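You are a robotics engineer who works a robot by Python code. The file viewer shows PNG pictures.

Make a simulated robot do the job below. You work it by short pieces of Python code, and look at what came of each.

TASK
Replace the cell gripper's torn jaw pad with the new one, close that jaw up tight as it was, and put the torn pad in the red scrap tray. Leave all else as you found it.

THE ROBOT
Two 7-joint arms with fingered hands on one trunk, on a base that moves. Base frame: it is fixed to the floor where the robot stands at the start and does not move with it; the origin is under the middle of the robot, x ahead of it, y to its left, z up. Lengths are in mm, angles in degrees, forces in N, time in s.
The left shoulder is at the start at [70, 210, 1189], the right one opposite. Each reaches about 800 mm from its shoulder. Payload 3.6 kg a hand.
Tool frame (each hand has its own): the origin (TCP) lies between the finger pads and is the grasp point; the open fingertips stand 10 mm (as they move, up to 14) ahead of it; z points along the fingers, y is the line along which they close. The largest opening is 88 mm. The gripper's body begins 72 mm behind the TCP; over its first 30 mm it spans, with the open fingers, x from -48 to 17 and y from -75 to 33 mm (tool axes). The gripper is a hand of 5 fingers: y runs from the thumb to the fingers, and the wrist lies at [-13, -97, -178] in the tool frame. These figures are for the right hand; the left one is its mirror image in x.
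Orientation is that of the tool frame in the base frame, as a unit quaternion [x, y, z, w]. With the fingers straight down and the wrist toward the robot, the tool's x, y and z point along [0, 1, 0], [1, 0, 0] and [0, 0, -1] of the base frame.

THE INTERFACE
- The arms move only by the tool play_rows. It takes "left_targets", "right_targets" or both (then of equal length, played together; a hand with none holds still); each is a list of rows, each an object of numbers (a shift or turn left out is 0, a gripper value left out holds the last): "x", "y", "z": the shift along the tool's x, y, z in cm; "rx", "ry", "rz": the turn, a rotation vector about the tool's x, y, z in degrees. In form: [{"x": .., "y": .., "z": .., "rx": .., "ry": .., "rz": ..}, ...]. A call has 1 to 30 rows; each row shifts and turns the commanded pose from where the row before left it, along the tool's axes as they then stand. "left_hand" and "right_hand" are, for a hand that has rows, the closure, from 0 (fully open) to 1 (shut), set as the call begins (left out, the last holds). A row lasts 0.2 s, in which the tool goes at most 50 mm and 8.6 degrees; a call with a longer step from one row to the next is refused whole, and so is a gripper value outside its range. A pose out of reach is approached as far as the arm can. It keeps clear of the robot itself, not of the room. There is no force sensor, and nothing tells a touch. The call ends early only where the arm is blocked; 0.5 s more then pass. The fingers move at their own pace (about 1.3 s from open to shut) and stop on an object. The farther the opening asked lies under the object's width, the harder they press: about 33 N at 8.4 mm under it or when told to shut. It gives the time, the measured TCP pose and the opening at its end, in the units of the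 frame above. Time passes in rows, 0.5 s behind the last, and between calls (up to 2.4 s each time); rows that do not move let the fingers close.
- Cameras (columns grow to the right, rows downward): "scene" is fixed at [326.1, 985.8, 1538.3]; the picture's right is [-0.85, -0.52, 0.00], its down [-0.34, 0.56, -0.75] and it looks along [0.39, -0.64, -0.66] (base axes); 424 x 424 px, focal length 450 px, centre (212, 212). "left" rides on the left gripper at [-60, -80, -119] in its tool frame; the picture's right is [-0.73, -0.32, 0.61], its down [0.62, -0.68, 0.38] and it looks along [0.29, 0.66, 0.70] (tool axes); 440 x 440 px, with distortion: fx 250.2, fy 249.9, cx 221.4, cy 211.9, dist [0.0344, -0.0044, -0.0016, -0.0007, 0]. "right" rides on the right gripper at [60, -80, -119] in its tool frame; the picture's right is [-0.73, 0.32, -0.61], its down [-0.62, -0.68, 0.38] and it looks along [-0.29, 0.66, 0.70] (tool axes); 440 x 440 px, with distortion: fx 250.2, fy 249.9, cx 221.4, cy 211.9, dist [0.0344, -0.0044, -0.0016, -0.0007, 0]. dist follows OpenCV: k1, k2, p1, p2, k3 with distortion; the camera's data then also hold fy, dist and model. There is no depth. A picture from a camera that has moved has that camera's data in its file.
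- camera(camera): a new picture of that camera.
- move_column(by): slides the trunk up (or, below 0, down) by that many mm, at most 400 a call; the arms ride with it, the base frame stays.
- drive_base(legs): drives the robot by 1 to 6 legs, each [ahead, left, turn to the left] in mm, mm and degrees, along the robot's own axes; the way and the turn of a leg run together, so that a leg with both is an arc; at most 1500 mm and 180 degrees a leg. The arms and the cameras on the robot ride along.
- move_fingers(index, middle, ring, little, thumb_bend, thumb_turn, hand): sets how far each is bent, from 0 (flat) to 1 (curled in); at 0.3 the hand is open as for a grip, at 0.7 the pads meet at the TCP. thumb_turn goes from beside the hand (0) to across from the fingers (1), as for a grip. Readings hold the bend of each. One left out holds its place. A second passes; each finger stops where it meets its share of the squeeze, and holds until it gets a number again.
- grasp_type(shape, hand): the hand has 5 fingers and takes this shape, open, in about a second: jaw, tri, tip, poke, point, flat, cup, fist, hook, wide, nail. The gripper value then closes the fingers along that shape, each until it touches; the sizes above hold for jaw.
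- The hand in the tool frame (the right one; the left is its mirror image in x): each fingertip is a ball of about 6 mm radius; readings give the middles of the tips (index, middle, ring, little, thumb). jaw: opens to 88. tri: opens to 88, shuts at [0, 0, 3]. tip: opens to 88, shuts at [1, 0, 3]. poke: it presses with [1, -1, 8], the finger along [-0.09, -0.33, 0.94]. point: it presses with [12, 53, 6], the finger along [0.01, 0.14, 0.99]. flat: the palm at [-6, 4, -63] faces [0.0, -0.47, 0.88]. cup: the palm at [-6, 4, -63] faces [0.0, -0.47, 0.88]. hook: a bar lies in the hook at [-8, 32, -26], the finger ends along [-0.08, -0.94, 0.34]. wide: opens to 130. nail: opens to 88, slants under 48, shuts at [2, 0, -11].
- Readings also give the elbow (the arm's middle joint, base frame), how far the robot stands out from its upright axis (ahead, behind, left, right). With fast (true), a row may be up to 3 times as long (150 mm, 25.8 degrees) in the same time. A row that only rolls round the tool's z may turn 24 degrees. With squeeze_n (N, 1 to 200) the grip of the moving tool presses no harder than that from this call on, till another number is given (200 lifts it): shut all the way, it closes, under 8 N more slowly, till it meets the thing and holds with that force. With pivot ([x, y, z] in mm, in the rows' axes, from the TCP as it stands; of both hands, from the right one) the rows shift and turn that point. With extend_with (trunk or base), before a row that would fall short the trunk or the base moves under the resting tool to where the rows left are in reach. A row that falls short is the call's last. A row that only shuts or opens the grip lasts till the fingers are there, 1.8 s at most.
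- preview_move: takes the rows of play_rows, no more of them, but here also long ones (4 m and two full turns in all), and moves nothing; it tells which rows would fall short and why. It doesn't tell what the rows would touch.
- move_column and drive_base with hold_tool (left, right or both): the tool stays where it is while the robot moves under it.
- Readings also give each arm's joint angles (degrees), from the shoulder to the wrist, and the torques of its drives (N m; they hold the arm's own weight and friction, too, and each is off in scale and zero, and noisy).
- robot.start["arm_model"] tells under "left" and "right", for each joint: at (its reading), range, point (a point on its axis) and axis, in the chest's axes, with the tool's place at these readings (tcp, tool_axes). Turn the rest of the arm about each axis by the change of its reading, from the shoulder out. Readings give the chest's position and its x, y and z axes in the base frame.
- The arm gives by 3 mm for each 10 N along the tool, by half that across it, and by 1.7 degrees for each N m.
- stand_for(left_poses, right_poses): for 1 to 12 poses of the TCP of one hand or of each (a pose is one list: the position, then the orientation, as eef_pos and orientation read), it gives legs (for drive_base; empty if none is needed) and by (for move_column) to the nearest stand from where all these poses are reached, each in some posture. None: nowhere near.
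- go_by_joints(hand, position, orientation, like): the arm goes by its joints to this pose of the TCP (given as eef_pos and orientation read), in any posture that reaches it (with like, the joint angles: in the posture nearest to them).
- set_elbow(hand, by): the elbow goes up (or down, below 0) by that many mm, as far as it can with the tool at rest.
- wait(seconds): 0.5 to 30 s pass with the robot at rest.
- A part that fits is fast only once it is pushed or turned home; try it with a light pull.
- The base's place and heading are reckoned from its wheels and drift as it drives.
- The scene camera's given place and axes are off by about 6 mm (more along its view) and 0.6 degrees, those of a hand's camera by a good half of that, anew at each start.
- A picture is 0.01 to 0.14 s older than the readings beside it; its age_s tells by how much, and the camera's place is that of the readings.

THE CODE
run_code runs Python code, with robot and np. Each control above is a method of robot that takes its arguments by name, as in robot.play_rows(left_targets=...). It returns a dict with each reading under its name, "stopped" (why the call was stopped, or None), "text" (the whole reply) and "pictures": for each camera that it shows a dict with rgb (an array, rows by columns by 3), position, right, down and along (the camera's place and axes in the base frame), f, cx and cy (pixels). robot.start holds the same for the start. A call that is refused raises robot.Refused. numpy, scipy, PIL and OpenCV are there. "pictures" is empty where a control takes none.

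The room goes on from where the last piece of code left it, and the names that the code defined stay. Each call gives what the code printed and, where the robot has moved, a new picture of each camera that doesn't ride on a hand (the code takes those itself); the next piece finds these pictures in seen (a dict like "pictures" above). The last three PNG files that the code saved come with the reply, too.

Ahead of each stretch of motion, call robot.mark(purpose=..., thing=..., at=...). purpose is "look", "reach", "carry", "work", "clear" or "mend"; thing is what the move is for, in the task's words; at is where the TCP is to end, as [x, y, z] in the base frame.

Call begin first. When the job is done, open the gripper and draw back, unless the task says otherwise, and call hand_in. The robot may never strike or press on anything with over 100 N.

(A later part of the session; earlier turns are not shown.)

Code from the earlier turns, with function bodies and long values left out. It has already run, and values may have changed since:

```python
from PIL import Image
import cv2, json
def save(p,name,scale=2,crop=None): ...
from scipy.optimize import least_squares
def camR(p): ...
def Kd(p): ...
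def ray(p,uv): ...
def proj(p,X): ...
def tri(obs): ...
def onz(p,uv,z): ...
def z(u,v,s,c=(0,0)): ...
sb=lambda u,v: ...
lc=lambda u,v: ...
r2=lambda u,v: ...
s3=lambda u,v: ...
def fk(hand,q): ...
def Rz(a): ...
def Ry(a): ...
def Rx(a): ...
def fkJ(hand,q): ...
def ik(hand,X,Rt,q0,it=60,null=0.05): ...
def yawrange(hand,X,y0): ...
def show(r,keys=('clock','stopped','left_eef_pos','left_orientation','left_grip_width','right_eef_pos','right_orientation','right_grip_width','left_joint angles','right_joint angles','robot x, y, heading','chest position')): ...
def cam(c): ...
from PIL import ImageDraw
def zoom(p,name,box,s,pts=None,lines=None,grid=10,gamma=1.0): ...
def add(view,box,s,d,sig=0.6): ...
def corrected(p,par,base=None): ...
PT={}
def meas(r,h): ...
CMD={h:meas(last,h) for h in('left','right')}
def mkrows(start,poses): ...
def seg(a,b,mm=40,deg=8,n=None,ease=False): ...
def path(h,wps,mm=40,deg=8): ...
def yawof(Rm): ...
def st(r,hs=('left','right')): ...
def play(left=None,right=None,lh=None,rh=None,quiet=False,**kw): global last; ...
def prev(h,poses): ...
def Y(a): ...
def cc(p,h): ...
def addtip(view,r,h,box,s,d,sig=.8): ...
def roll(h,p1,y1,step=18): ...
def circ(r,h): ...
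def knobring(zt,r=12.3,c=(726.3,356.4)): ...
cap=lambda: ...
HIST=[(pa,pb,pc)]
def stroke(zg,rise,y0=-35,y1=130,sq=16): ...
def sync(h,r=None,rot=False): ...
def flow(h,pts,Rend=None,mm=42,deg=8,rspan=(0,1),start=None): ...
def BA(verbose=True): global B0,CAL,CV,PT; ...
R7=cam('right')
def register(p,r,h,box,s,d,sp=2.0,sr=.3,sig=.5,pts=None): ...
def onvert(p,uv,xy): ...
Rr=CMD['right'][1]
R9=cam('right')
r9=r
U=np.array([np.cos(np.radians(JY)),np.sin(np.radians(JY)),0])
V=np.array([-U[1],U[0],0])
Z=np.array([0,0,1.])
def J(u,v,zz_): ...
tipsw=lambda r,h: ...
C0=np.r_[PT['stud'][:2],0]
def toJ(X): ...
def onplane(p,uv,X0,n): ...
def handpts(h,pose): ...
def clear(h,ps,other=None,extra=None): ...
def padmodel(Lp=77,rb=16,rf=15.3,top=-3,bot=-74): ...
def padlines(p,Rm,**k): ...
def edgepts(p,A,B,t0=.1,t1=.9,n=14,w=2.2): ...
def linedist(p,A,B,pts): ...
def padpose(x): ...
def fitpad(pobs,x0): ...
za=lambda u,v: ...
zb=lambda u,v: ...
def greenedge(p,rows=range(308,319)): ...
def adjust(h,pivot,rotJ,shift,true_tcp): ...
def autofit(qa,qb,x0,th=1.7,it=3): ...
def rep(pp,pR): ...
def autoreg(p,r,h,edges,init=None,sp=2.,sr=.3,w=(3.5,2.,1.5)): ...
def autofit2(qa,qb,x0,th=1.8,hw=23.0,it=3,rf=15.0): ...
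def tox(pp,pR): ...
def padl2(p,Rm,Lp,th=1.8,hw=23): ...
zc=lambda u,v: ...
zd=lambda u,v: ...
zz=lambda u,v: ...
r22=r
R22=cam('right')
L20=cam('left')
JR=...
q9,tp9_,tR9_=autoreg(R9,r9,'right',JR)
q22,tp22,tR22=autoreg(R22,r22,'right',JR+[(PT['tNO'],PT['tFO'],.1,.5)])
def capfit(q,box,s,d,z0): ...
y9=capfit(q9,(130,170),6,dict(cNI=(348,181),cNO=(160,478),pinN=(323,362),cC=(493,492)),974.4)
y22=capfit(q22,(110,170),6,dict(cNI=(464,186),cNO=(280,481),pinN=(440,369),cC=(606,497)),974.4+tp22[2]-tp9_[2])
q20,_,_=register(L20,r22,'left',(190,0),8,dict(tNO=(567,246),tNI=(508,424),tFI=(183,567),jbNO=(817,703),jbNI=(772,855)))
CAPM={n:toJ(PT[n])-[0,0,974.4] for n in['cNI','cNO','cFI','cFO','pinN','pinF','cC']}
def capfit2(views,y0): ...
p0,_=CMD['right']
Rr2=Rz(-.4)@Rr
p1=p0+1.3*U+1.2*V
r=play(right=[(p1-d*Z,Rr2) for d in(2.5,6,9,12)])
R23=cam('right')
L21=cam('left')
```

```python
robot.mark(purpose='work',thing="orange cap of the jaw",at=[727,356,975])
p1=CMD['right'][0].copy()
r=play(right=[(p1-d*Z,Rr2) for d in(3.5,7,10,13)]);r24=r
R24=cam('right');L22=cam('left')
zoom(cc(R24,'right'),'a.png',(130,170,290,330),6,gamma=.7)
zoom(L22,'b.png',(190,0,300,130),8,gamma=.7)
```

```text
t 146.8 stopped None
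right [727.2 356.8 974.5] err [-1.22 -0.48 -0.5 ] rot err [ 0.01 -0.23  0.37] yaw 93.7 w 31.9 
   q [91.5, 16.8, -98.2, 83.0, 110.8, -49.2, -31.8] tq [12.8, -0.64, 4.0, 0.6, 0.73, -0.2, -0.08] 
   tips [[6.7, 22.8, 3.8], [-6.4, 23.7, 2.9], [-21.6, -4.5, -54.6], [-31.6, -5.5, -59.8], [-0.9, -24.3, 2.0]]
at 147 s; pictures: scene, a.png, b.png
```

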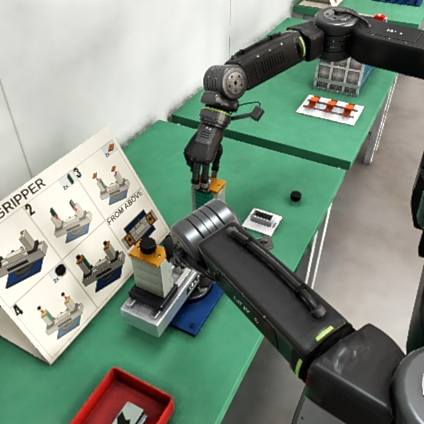

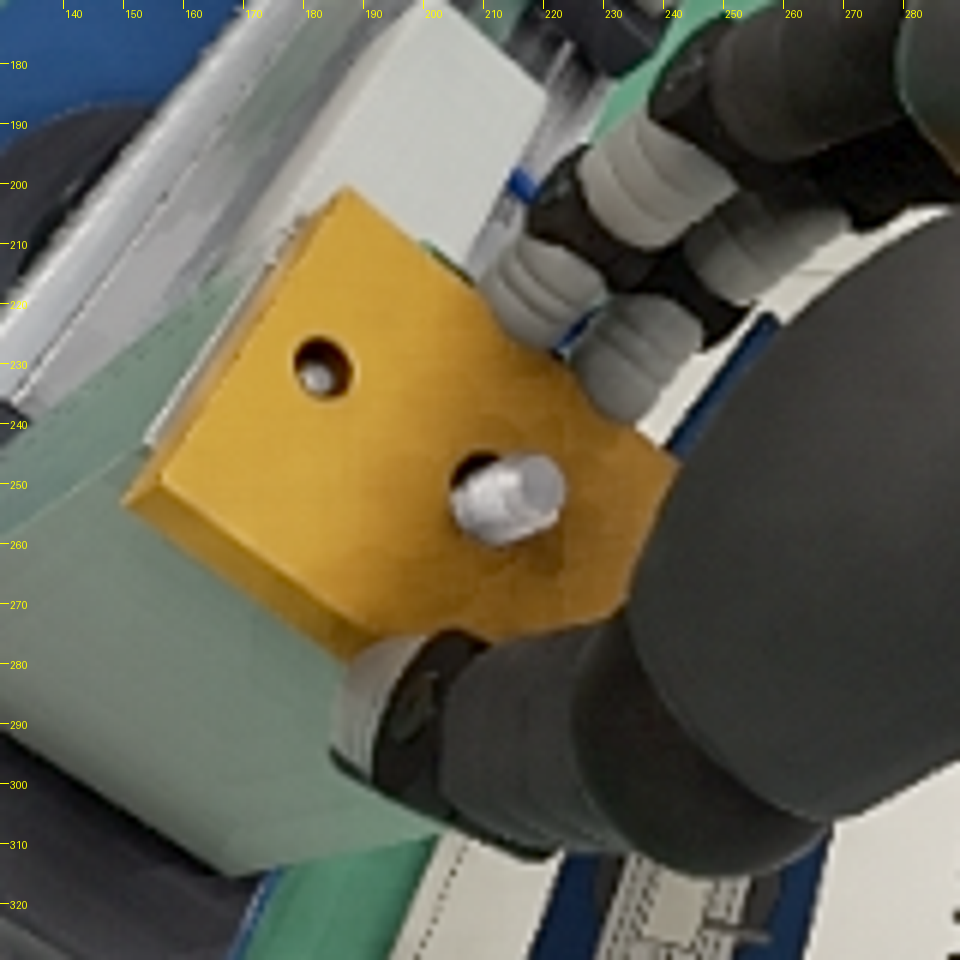

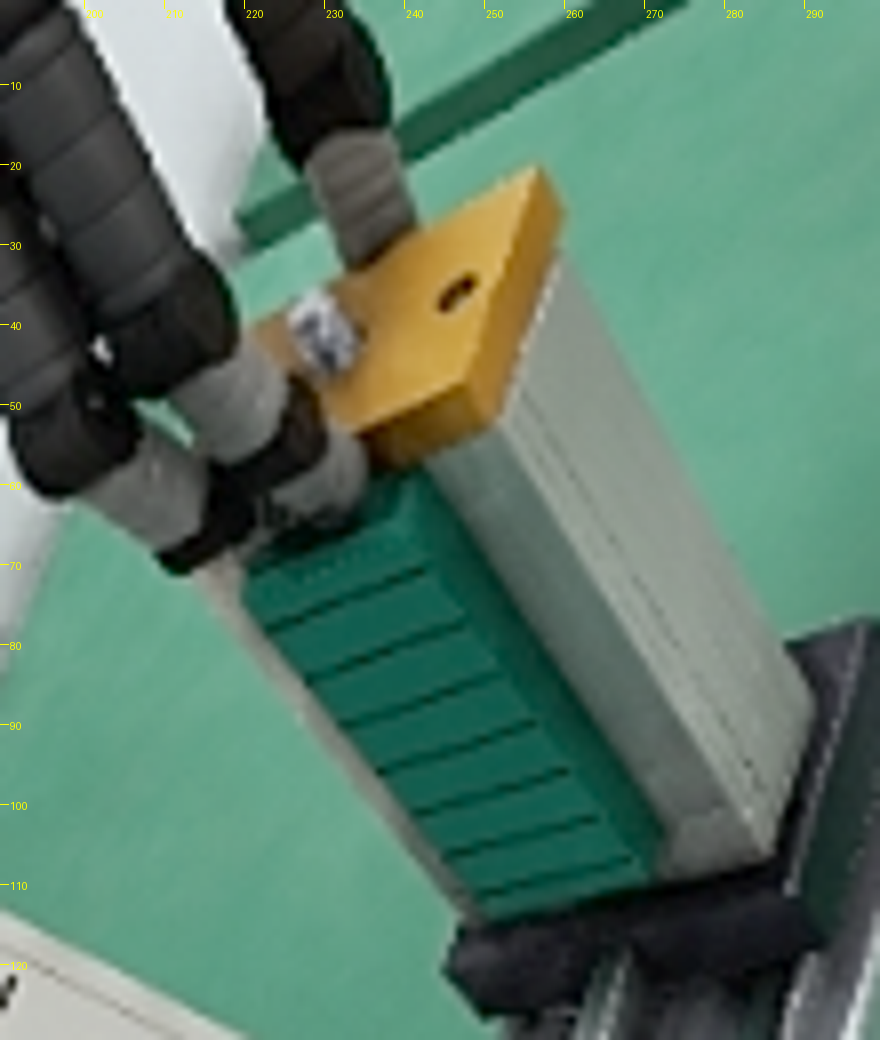

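```python
p1=CMD['right'][0].copy()
r=play(right=[(p1-2*Z,Rr2),(p1-2*Z,Rr2),(p1,Rr2)],quiet=True)
robot.mark(purpose='clear',thing="orange cap of the jaw",at=[727,356,1005])
r=play(right=[CMD['right']],rh=0.42,quiet=True);print(r['right_eef_pos'],r['right_grip_width'])
KN=np.array([632.3,64.0,776.5])
sync('right');p1=CMD['right'][0].copy()
ps=[(p1+10*Z,Rr2),(p1+24*Z,Rr2)]
ps+=flow('right',[(718,325,1016),(685,215,985),(638,84,870),KN+[0,0,26]],Y(45),start=ps[-1],rspan=(.1,.9))
robot.mark(purpose='reach',thing="knob",at=KN.tolist())
r=play(right=ps,rh=0.45);r25=r
R25=cam('right');L23=cam('left')
zoom(cc(R25,'right'),'a.png',(140,190,280,330),7,gamma=.6,lines=knobring(780.5,13.5,KN)+knobring(766.5,13.5,KN),pts=tipsw(r,'right'))
zoom(L23,'b.png',(190,0,300,130),8,gamma=.7)
```

```text
[726.0, 355.7, 973.7] 51.5
t 153.6 stopped None
right [634.1  64.8 800.5] err [ 1.8  0.8 -2. ] rot err [0.   0.   0.44] yaw 45.4 w 48.6 
   q [73.2, 69.1, -115.3, 122.6, 31.4, -28.2, 43.0] tq [7.48, 1.61, 3.16, 1.35, 0.06, 0.21, -0.17] 
   tips [[7.1, 30.5, 4.0], [-6.6, 29.7, 3.0], [-21.2, -6.1, -46.5], [-30.8, -7.4, -52.1], [0.1, -31.2, 2.0]]
at 154 s; pictures: scene, a.png, b.png
```

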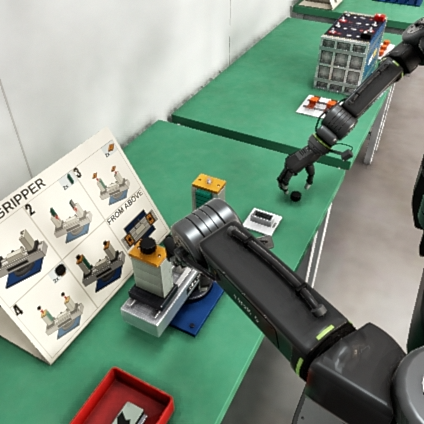

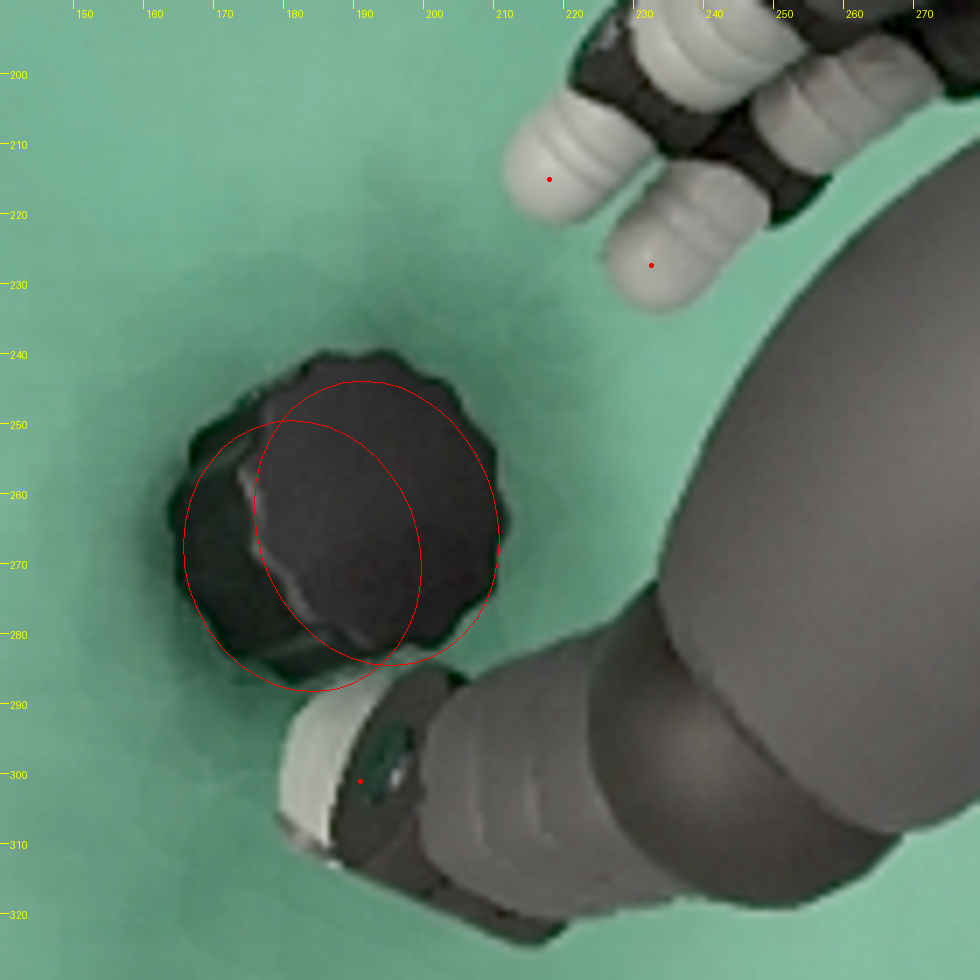

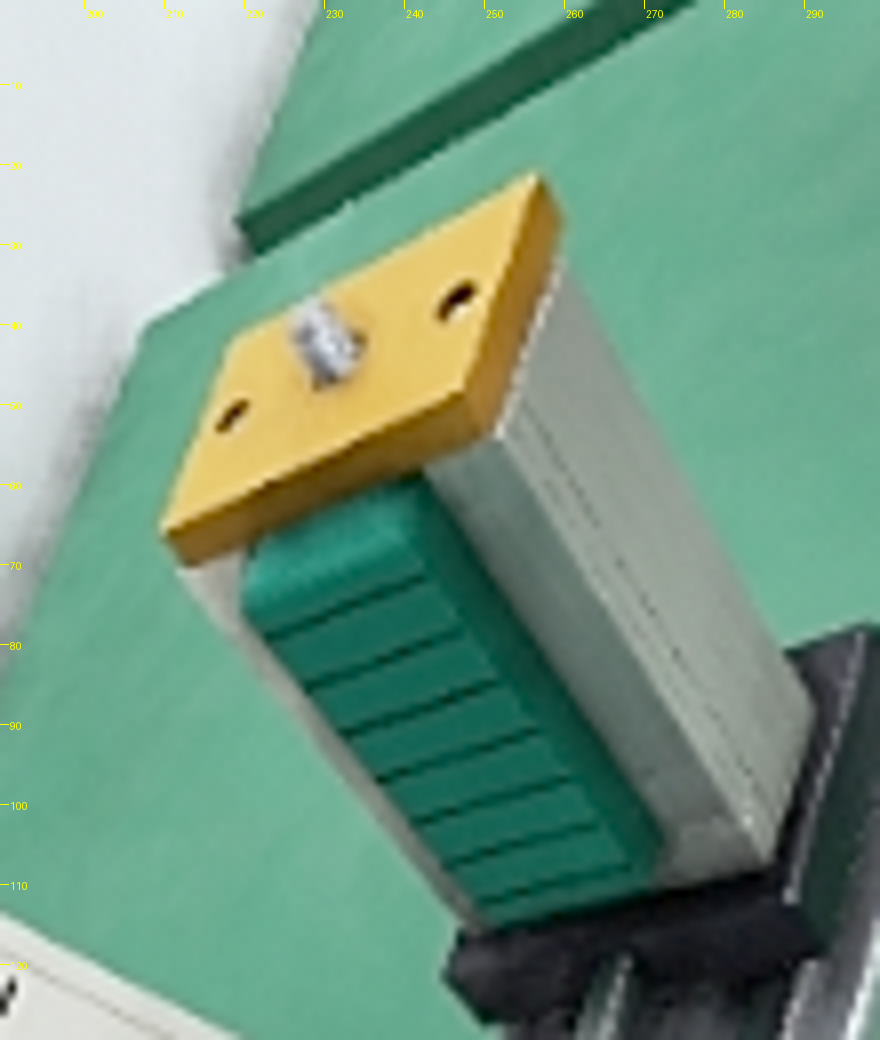

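```python
a=onz(cc(R25,'right'),z(373,497,7,(140,190)),780.5);b=onz(cc(R7,'right'),z(456,309,6,(140,190)),780.5);print(a,b)
tp,tR=meas(r25,'right')
tgt=np.r_[a[:2],776.6]-tR[:,1]*0.5
d=tgt-tp;p0=CMD['right'][0].copy();print(d)
r=play(right=[(p0+d*k,Y(45)) for k in(.5,.85,1)],rh=0.52)
R26=cam('right')
zoom(cc(R26,'right'),'a.png',(140,190,280,330),7,gamma=.6,pts=[meas(r,'right')[0]+meas(r,'right')[1]@[0,0.5,-4]])
```

```text
[631.86  66.19 780.5 ] [631.27  65.56 780.5 ]
[ -2.59   1.03 -23.9 ]
t 154.6 stopped None
right [631.9  66.1 777.8] err [ 2.19  1.07 -0.8 ] rot err [0.   0.   0.44] yaw 45.4 w 41.7 
   q [68.1, 67.1, -113.5, 119.6, 26.0, -26.9, 46.5] tq [6.69, 2.42, 3.19, 1.3, -0.08, 0.36, -0.14] 
   tips [[6.7, 27.2, 4.4], [-6.8, 27.0, 3.9], [-21.6, -5.4, -45.8], [-29.8, -7.2, -51.7], [0.3, -28.5, 2.0]]
at 155 s; pictures: scene, a.png
```

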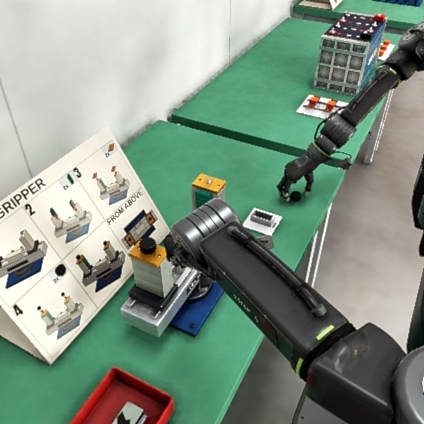

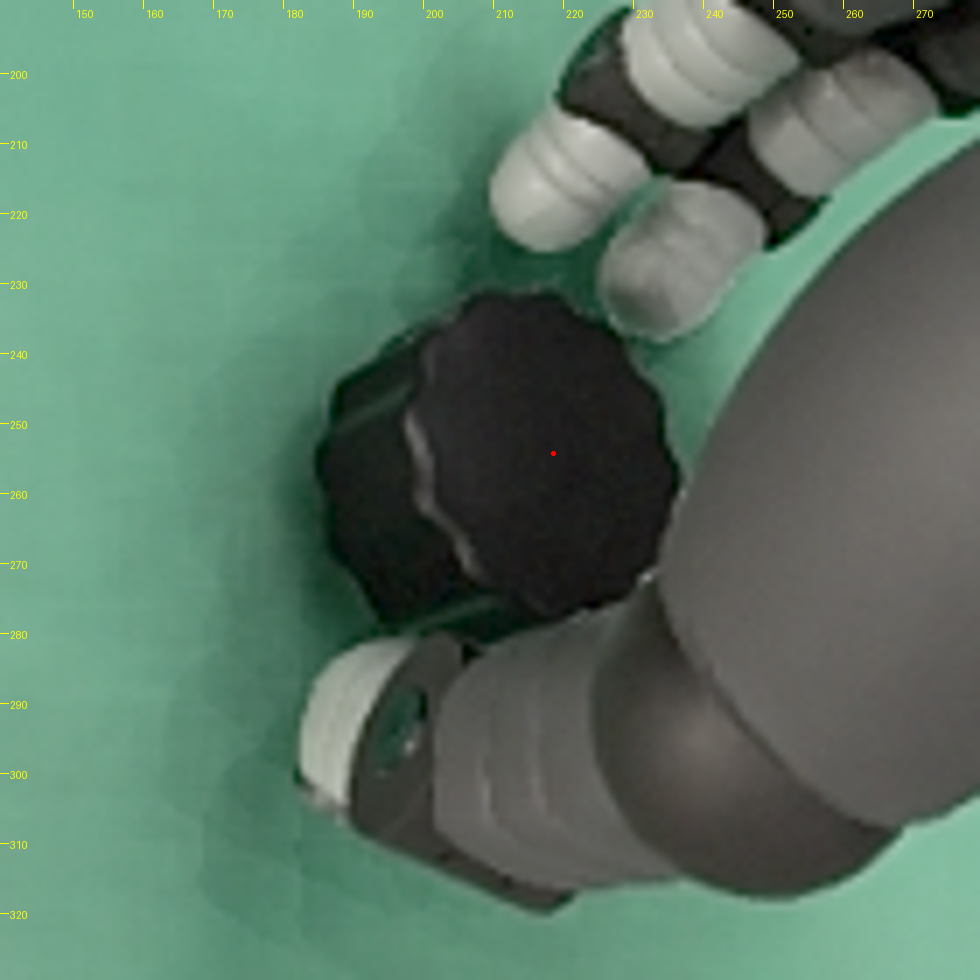

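```python
r=play(right=[CMD['right']],rh=1.0,squeeze_n=16);r27=r;R27=cam('right');print(circ(r,'right'))
zoom(cc(R27,'right'),'a.png',(140,190,280,330),7,gamma=.6)
c,rad,_=circ(r,'right')
if 16.5<rad<19.5:
    sync('right');p0=CMD['right'][0].copy()
    up=[(p0+5*Z,Y(45)),(p0+16*Z,Y(45))]
    HK=J(0,0,1008)-Y(130)@np.r_[c,0]
    ps=up+flow('right',[(638,84,875),(685,220,992),(718,328,1026),HK],Y(130),start=up[-1],rspan=(.05,.95))
    robot.mark(purpose='carry',thing="knob",at=J(0,0,997).tolist())
    r=play(right=ps);r28=r;R28=cam('right');L24=cam('left');print(circ(r,'right'))
    zoom(cc(R28,'right'),'b.png',(130,190,280,340),7,gamma=.6,lines=cap())
    zoom(L24,'c.png',(190,0,280,90),10,gamma=.6)
```

```text
t 156.1 stopped None
right [632.   65.9 777.6] err [ 2.29  0.87 -1.  ] rot err [0.   0.   0.44] yaw 45.4 w 23.3 
   q [68.0, 67.1, -113.5, 119.6, 25.9, -26.9, 46.5] tq [7.1, 2.67, 3.24, 1.88, -0.03, 0.27, -0.14] 
   tips [[8.7, 15.8, 2.9], [-6.6, 16.4, 3.7], [-21.2, -5.8, -48.7], [-30.2, -6.2, -53.5], [-0.6, -19.3, 1.9]]
(array([ 0.39, -0.78]), np.float64(18.54659772715397), array([631.18,  65.62, 774.77]))
t 160.1 stopped None
right [ 724.8  359.  1010.3] err [-1.24  1.81  2.3 ] rot err [ 0.08 -0.22  0.24] yaw 130.2 w 19.4 
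   q [93.8, 5.6, -96.5, 60.6, 132.3, -76.0, -77.4] tq [14.27, -0.54, 4.03, -0.99, 0.52, -0.03, -0.17] 
   tips [[7.9, 14.8, 3.3], [-6.7, 14.8, 2.9], [-21.4, -4.1, -54.9], [-30.5, -5.1, -58.8], [-0.6, -19.3, 1.9]]
(array([ 0.6 , -1.49]), np.float64(17.850644280884637), array([ 725.31,  357.48, 1007.6 ]))
at 160 s; pictures: scene, a.png, b.png, c.png
```

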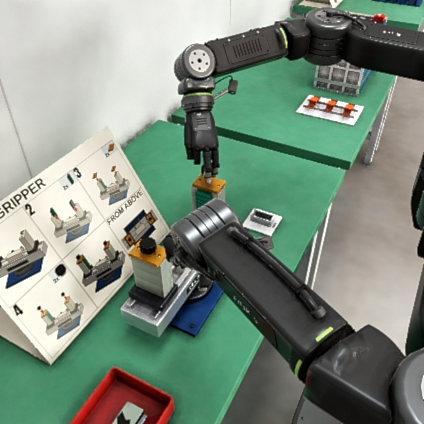

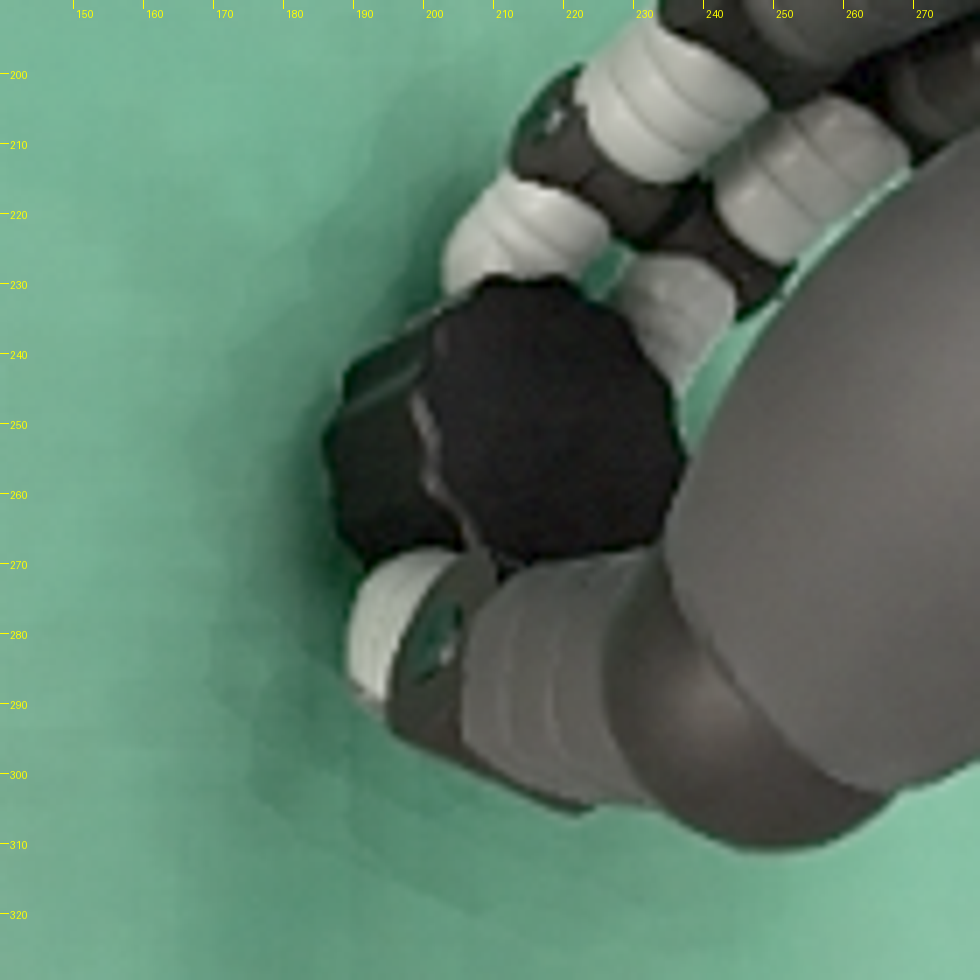

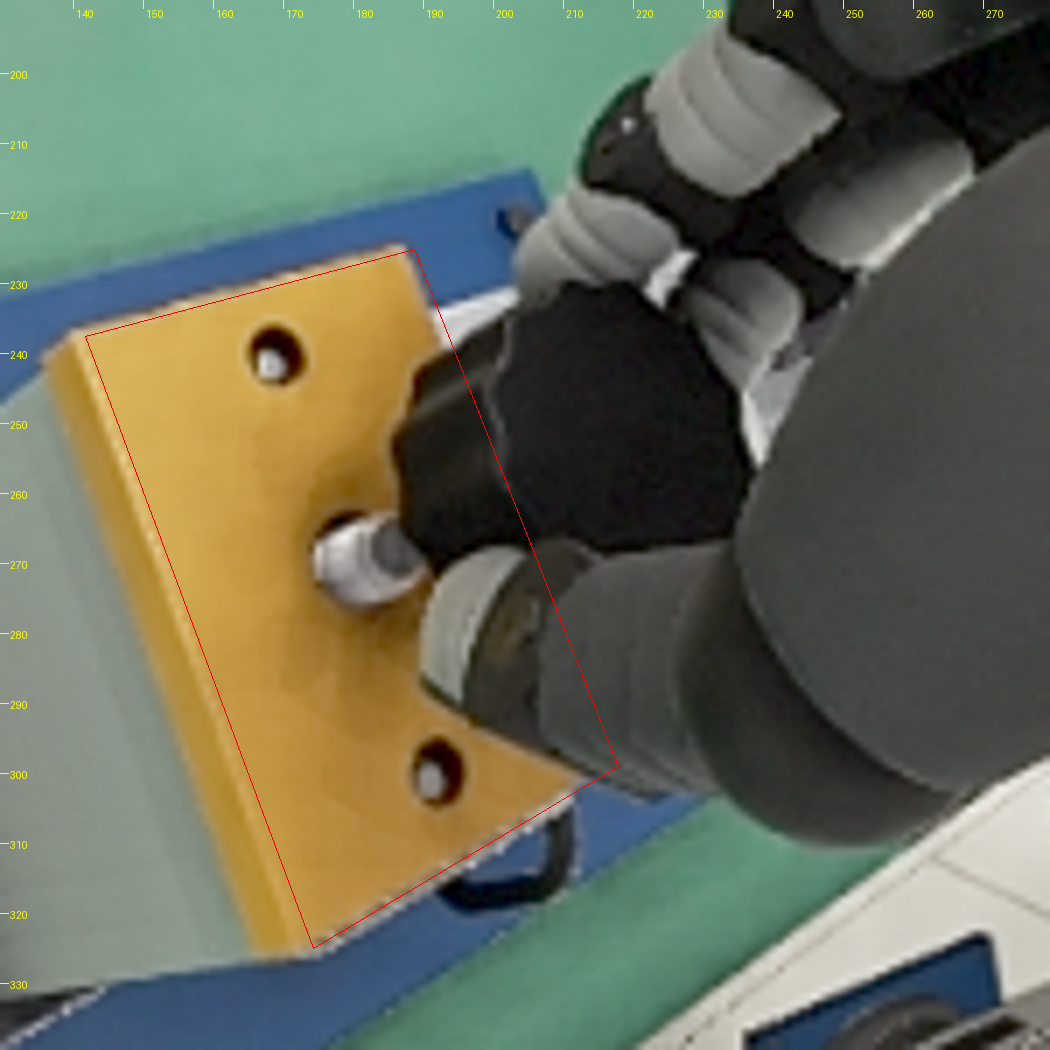

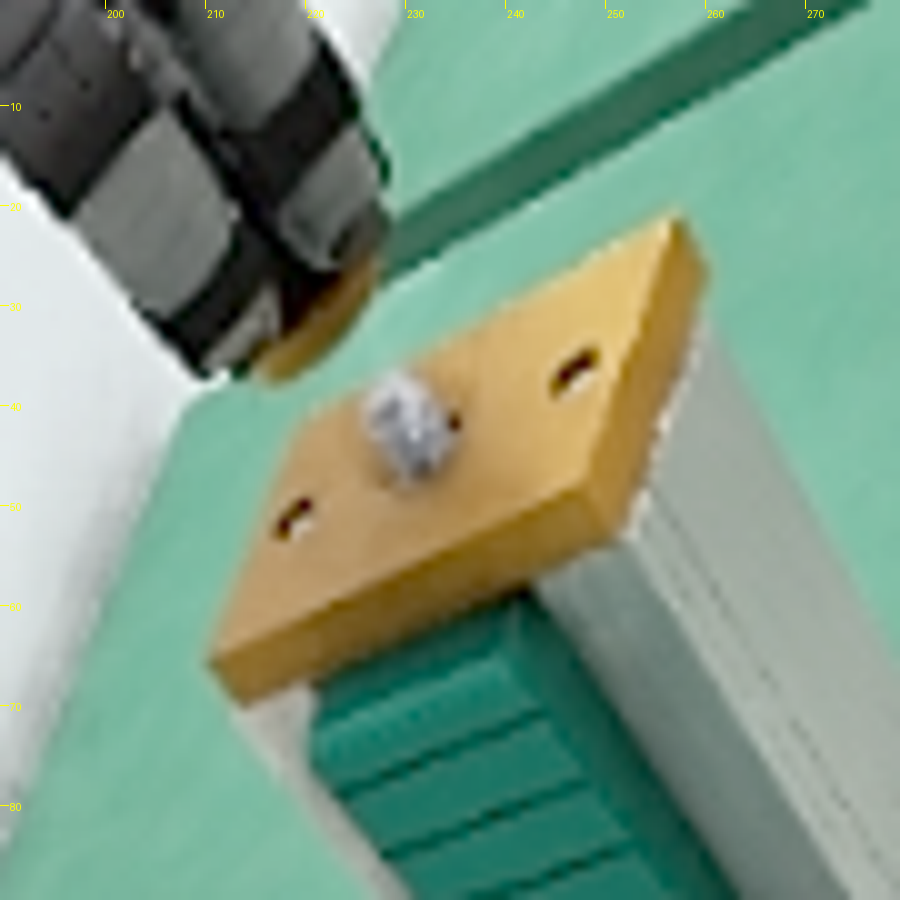

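```python
q28,tp28,tR28=register(R28,r28,'right',(130,190),7,dict(cNO=(75,333),cNI=(405,246),cFO=(303,953),pinN=(276,356),pinF=(438,771),stud=(398,552)))
q24,_,_=register(L24,r28,'left',(190,0),10,dict(cNO=(676,213),cNI=(580,485),cFI=(208,660),tNI=(632,537),stud=(390,393),pinN=(574,374),pinF=(294,518)))
f=lambda X:np.r_[(proj(q28,X)[0]-z(620,442,7,(130,190)))/.6,(proj(q24,X-[0,0,19.5])[0]-z(316,316,10,(190,0)))/.6]
so=least_squares(f,J(0,0,1012));print(toJ(so.x),so.fun,'in tool',tR28.T@(so.x-tp28));KT=so.x
zoom(q28,'b.png',(130,190,280,340),7,gamma=.6,lines=knobring(KT[2],14,KT)+knobring(KT[2]-14,14,KT),pts=[PT['stud']])
zoom(q24,'c.png',(190,0,280,90),10,gamma=.6,lines=knobring(KT[2]-20,10,KT)+knobring(KT[2]-14,14,KT)+knobring(981.8,3.2,C0))
```

```text
shift [ 0.28  1.15 -0.43  0.04 -0.04 -0.12] res [[-0.1, 0.3], [0.3, 0.1], [0.1, -0.3], [0.4, 0.1], [-0.2, 0.8], [-0.4, -1.0]]
shift [-0.42  0.78 -0.02 -0.01  0.02  0.01] res [[0.0, -0.3], [-0.2, 0.0], [-0.5, 0.0], [0.3, 0.0], [0.1, 0.2], [0.0, -0.0], [0.2, 0.0]]
[  -0.33    3.32 1014.43] [ 0.12  0.07  0.25 -0.06] in tool [-0.17 -0.8  -4.56]
at 160 s; pictures: b.png, c.png
```

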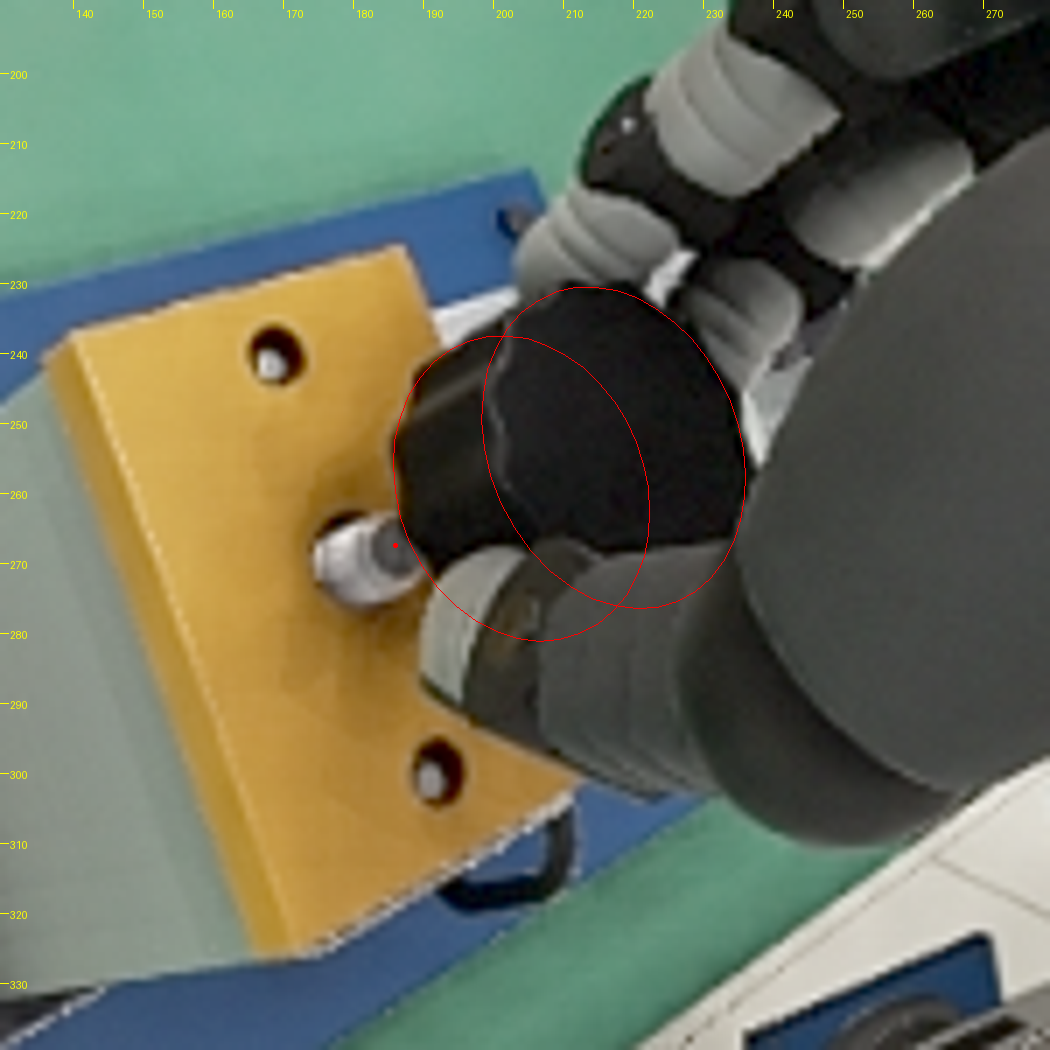

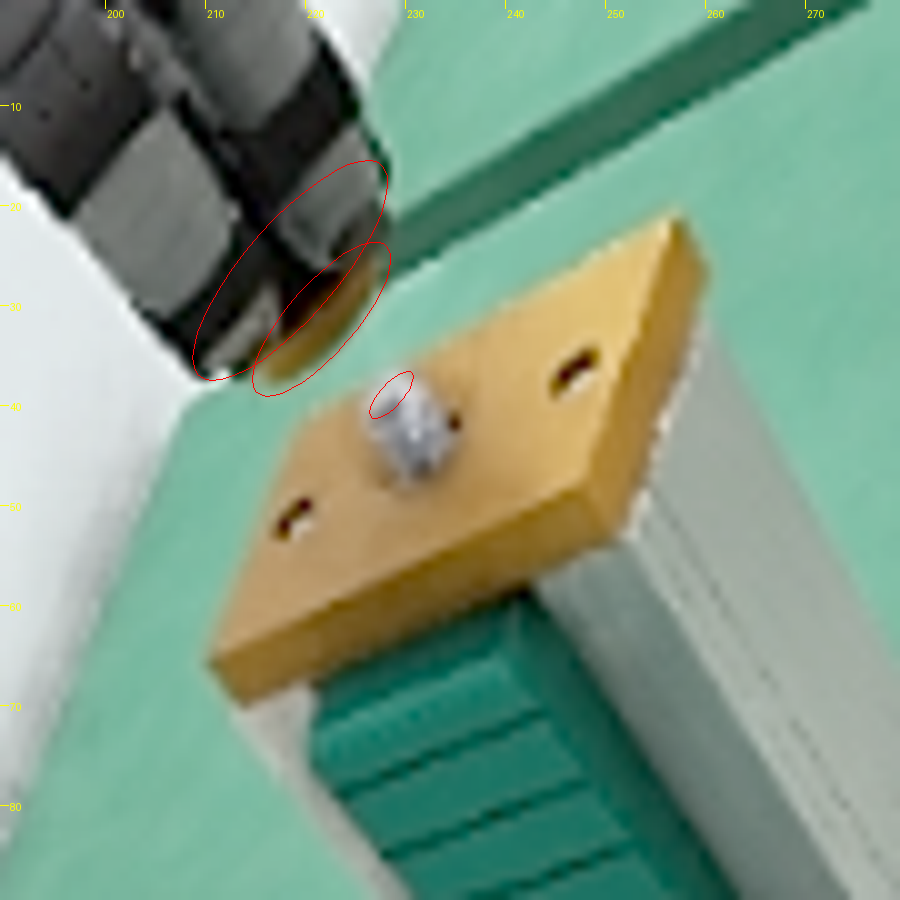

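```python
p0=CMD['right'][0].copy();p1=p0-3.4*V+0.3*U
r=play(right=[(p0+(p1-p0)*.7-5*Z,Y(130)),(p1-9*Z,Y(130)),(p1-11*Z,Y(130))]);r29=r;R29=cam('right');L25=cam('left');print(circ(r,'right'))
CE=[(PT['cNO'],PT['cNI'],.1,.9),(PT['cNO']-8*Z,PT['cFO']-8*Z,.1,.9),(PT['cFO'],PT['cFI'],.1,.6),(PT['cNI'],PT['cFI'],.03,.15),(PT['jbNO'],PT['jbFO'],.1,.6),(PT['jbFO'],PT['tFO'],.2,.8)]
zoom(cc(R29,'right'),'b.png',(130,190,280,340),7,gamma=.6)
q24['rgb']=L25['rgb']
zoom(q24,'c.png',(190,0,280,90),10,gamma=.6,lines=knobring(984.5,9.5,C0))
```

```text
t 161.9 stopped None
right [723.3 353.7 998.2] err [-3.26 -0.11  1.2 ] rot err [ 0.08 -0.22  0.13] yaw 130.1 w 19.4 
   q [92.6, 6.8, -96.7, 62.2, 131.3, -74.9, -77.6] tq [14.89, 0.51, 4.07, -0.56, 0.56, -0.01, -0.15] 
   tips [[7.9, 14.8, 3.3], [-6.7, 14.8, 2.9], [-21.4, -4.1, -54.9], [-30.5, -5.1, -58.8], [1.3, -18.8, 2.2]]
(array([ 0.6 , -1.21]), np.float64(17.5996405343625), array([723.63, 352.39, 995.4 ]))
at 162 s; pictures: scene, b.png, c.png
```

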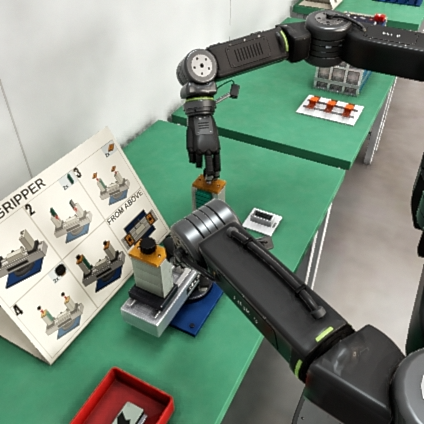

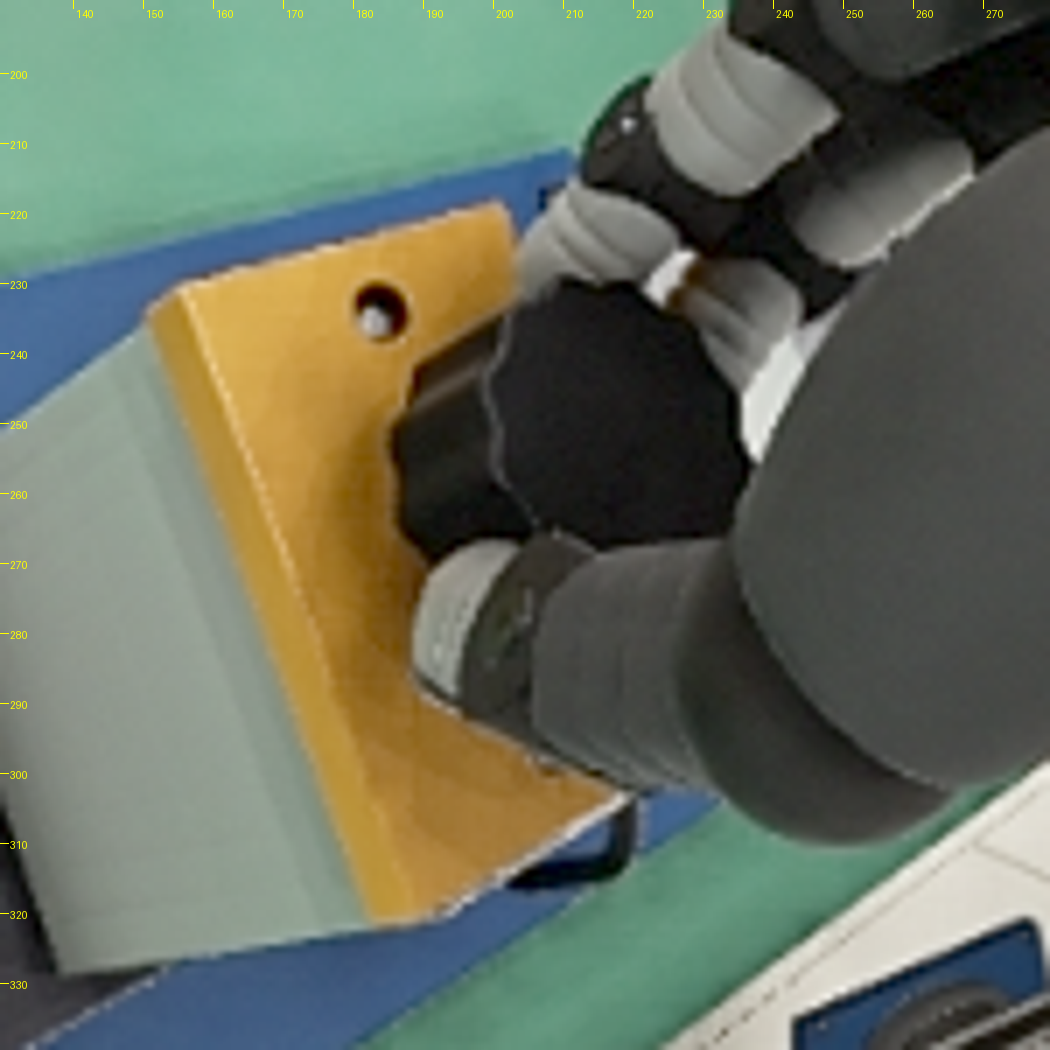

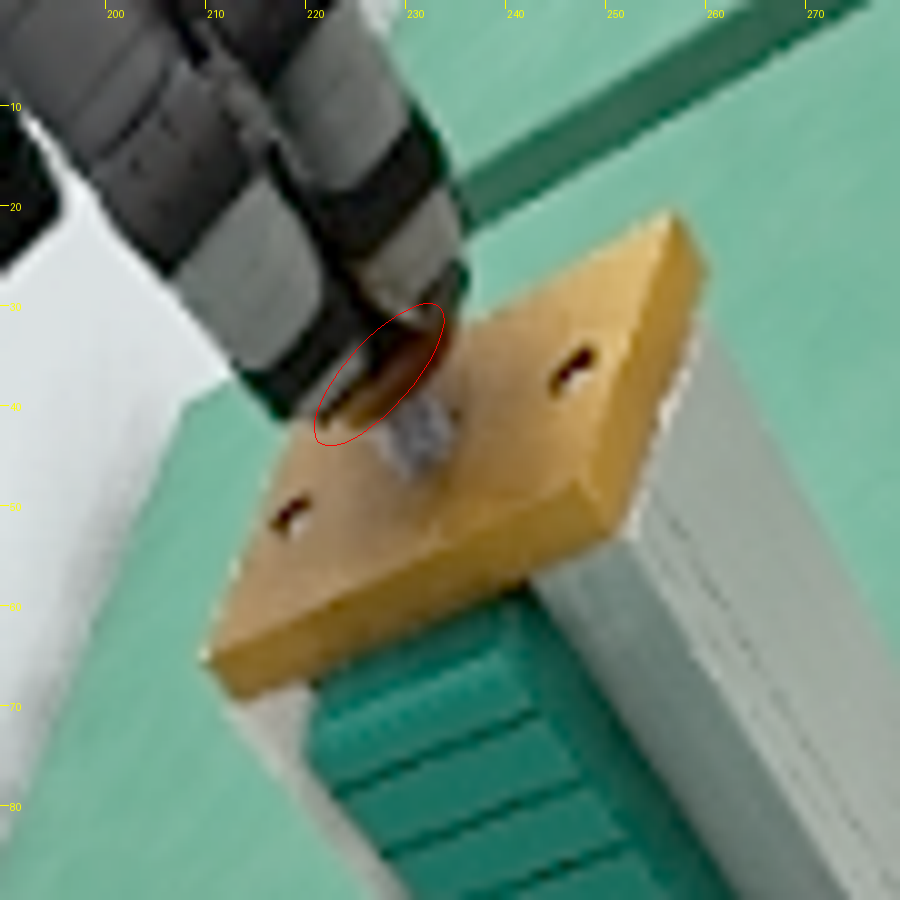

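```python
q28c,tp28c,tR28c=register(R28,r28,'right',(130,190),7,dict(cNO=(75,333),cNI=(405,246),cFO=(303,953),pinN=(276,356),pinF=(438,771)))
studc=onz(q28c,z(398,552,7,(130,190)),981.8);print('stud in cap frame',toJ(studc))
q29,tp29,tR29=register(R29,r29,'right',(130,190),7,dict(cNO=(182,288),cNI=(503,202),cFO=(418,925),pinN=(381,311),jbFO=(60,975)))
KTt=tR28.T@(KT-tp28)
print('knob top',toJ(tp29+tR29@KTt),'TCP',toJ(tp29))
print('knob by image',toJ(onz(q29,z(617,440,7,(130,190)),(tp29+tR29@KTt)[2])))
```

```text
shift [ 0.47  1.16 -0.42  0.03  0.04 -0.12] res [[-0.2, 0.1], [0.2, -0.0], [0.1, -0.5], [0.3, -0.1], [-0.3, 0.6]]
stud in cap frame [  0.85   0.04 981.8 ]
shift [ 0.79  2.27 -1.71  0.12 -0.18  0.08] res [[-0.5, -0.2], [0.2, 0.4], [0.2, -0.4], [0.0, 0.3], [0.2, 0.0]]
knob top [  -1.6    -0.79 1001.05] TCP [ -2.18  -0.23 996.49]
knob by image [  -1.49   -0.85 1001.05]
at 162 s; pictures: none, as the robot has not moved
```

```python
robot.mark(purpose='work',thing="knob",at=J(0,0,993).tolist())
p0=CMD['right'][0].copy();p1=p0+2.3*U+0.8*V
r=play(right=[(p1+.5*Z,Y(130)),(p1+.5*Z,Y(130)),(p1-2*Z,Y(130)),(p1-4.5*Z,Y(130))]);r30=r;R30=cam('right');L26=cam('left');print(circ(r,'right'))
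zoom(cc(R30,'right'),'b.png',(130,190,280,340),7,gamma=.6)
q24['rgb']=L26['rgb']
zoom(q24,'c.png',(190,0,280,90),10,gamma=.6,lines=knobring(979,9.5,C0))
```

```text
t 163.0 stopped None
right [725.5 353.7 997.1] err [-3.31 -1.06  4.6 ] rot err [ 0.23 -0.28  0.13] yaw 130.1 w 19.9 
   q [92.3, 6.3, -96.5, 61.0, 131.2, -75.2, -78.1] tq [11.08, -0.18, 2.03, 0.09, 0.07, -0.04, -0.12] 
   tips [[7.9, 14.8, 3.3], [-6.7, 14.8, 2.9], [-21.4, -4.1, -54.9], [-30.5, -5.1, -58.8], [1.3, -18.8, 2.2]]
(array([ 0.6 , -1.21]), np.float64(17.5996405343625), array([725.84, 352.4 , 994.3 ]))
at 163 s; pictures: scene, b.png, c.png
```

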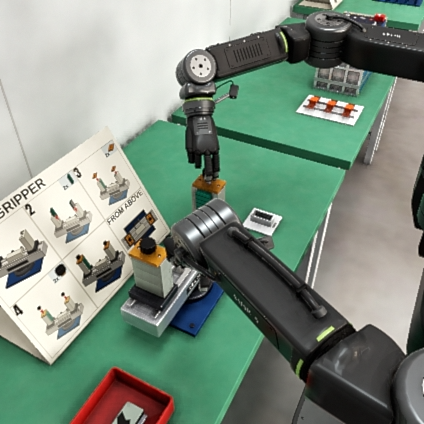

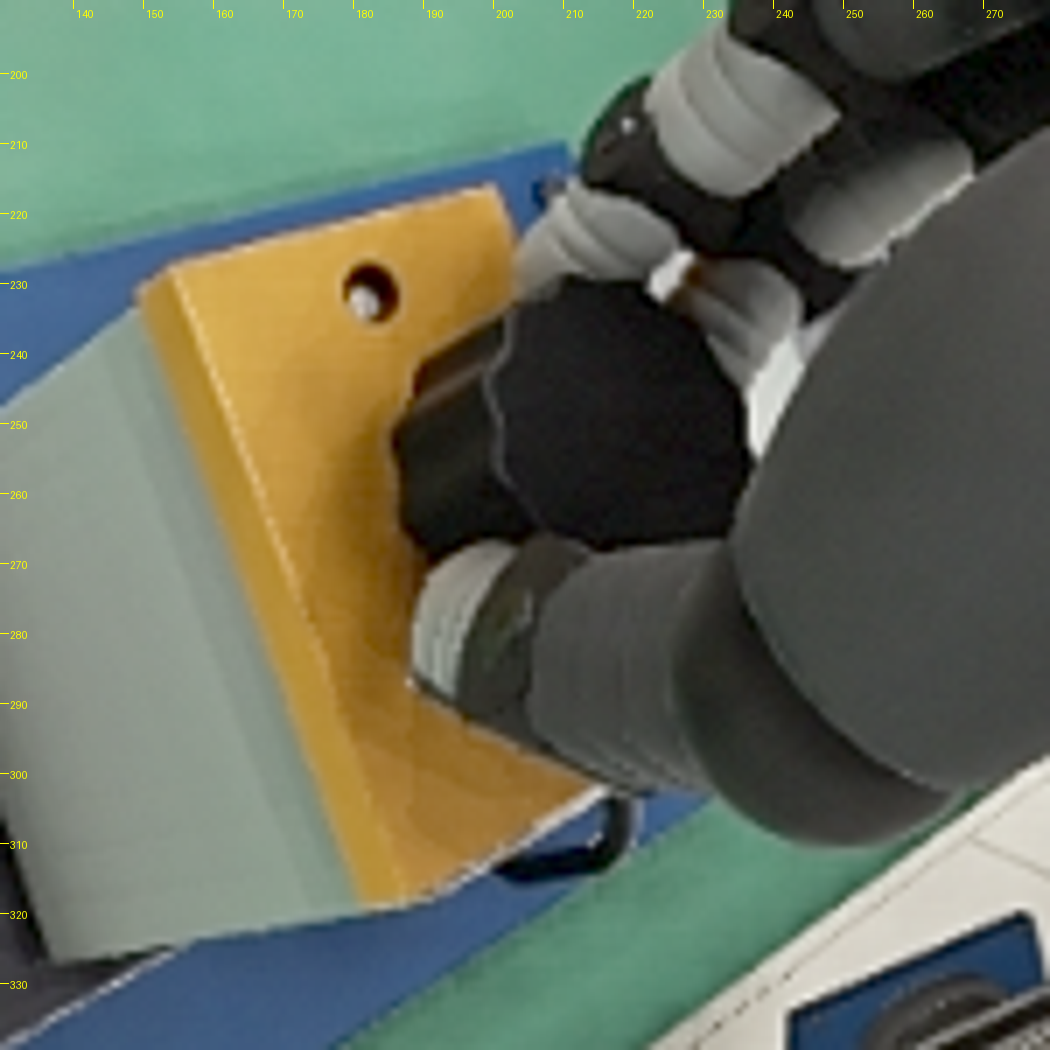

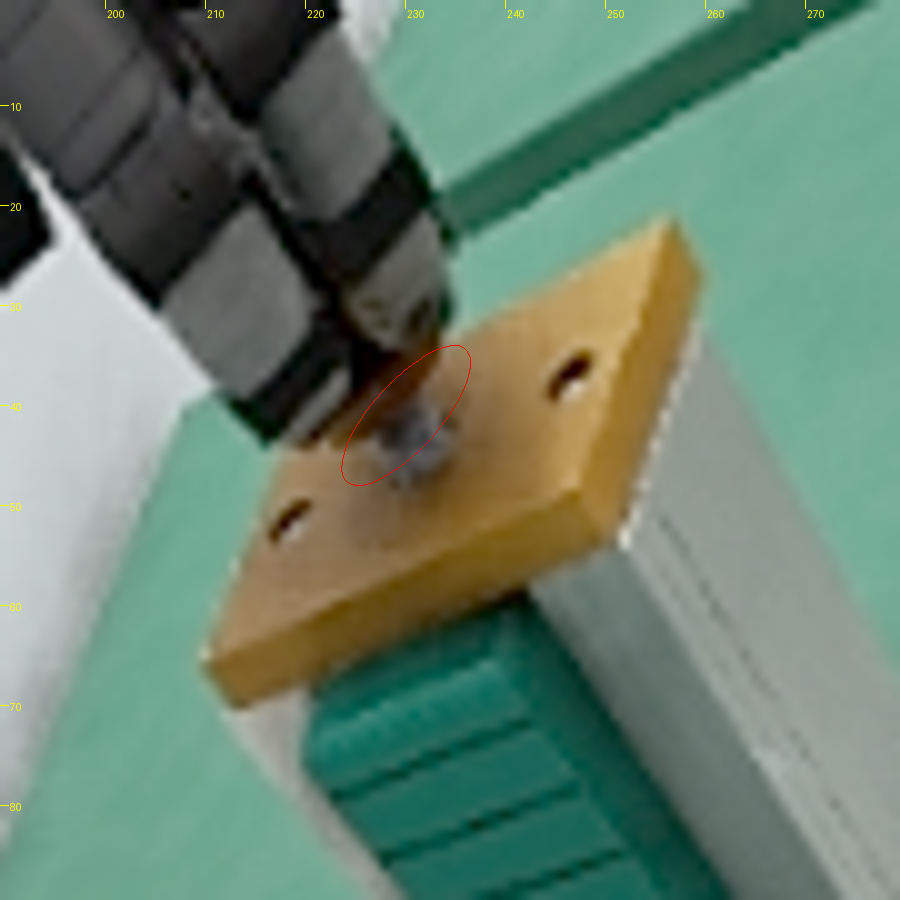

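```python
q30,tp30,tR30=register(R30,r30,'right',(130,190),7,dict(cNO=(173,268),cNI=(496,185),cFO=(407,905),pinN=(371,292),jbFO=(52,963)))
print('knob top',toJ(tp30+tR30@KTt),'stud',toJ(studc))
def crop(p,cx,cy,g=.55,w=36,h=36):
    a=np.asarray(p['rgb']).astype(np.float32);a=255*(a/255)**g
    M=np.array([[7,0,-7*(cx-w*.8)],[0,7,-7*(cy-h*.45)]],float);return cv2.warpAffine(a,M,(7*int(w*2.4),7*int(h*2.6)),flags=cv2.INTER_CUBIC).clip(0,255).astype(np.uint8)
im=np.hstack([crop(HIST[-2][1],180.9,232.0),crop(R30,182.5,231.2)]);im=Image.fromarray(im);d=ImageDraw.Draw(im)
for yy in range(0,im.height,70):d.line([(0,yy),(im.width,yy)],fill=(0,255,255))
for xx in range(0,602,70):d.line([(xx,0),(xx,im.height)],fill=(0,255,255));d.line([(xx+602,0),(xx+602,im.height)],fill=(0,255,255))
im.save('a.png')
a=np.hstack([np.asarray(p['rgb'])[15:60,205:250] for p in(L24,L25,L26)]).astype(float);Image.fromarray((255*(a/255)**.5).astype(np.uint8)).resize((135*11,45*11),Image.BICUBIC).save('b.png')
```

```text
shift [ 1.16  2.14 -0.83  0.14 -0.09  0.12] res [[-0.7, -0.2], [0.1, 0.4], [0.3, -0.2], [0.2, 0.4], [0.1, -0.1]]
knob top [   0.96   -1.1  1000.83] stud [  0.85   0.04 981.8 ]
at 163 s; pictures: a.png, b.png
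```

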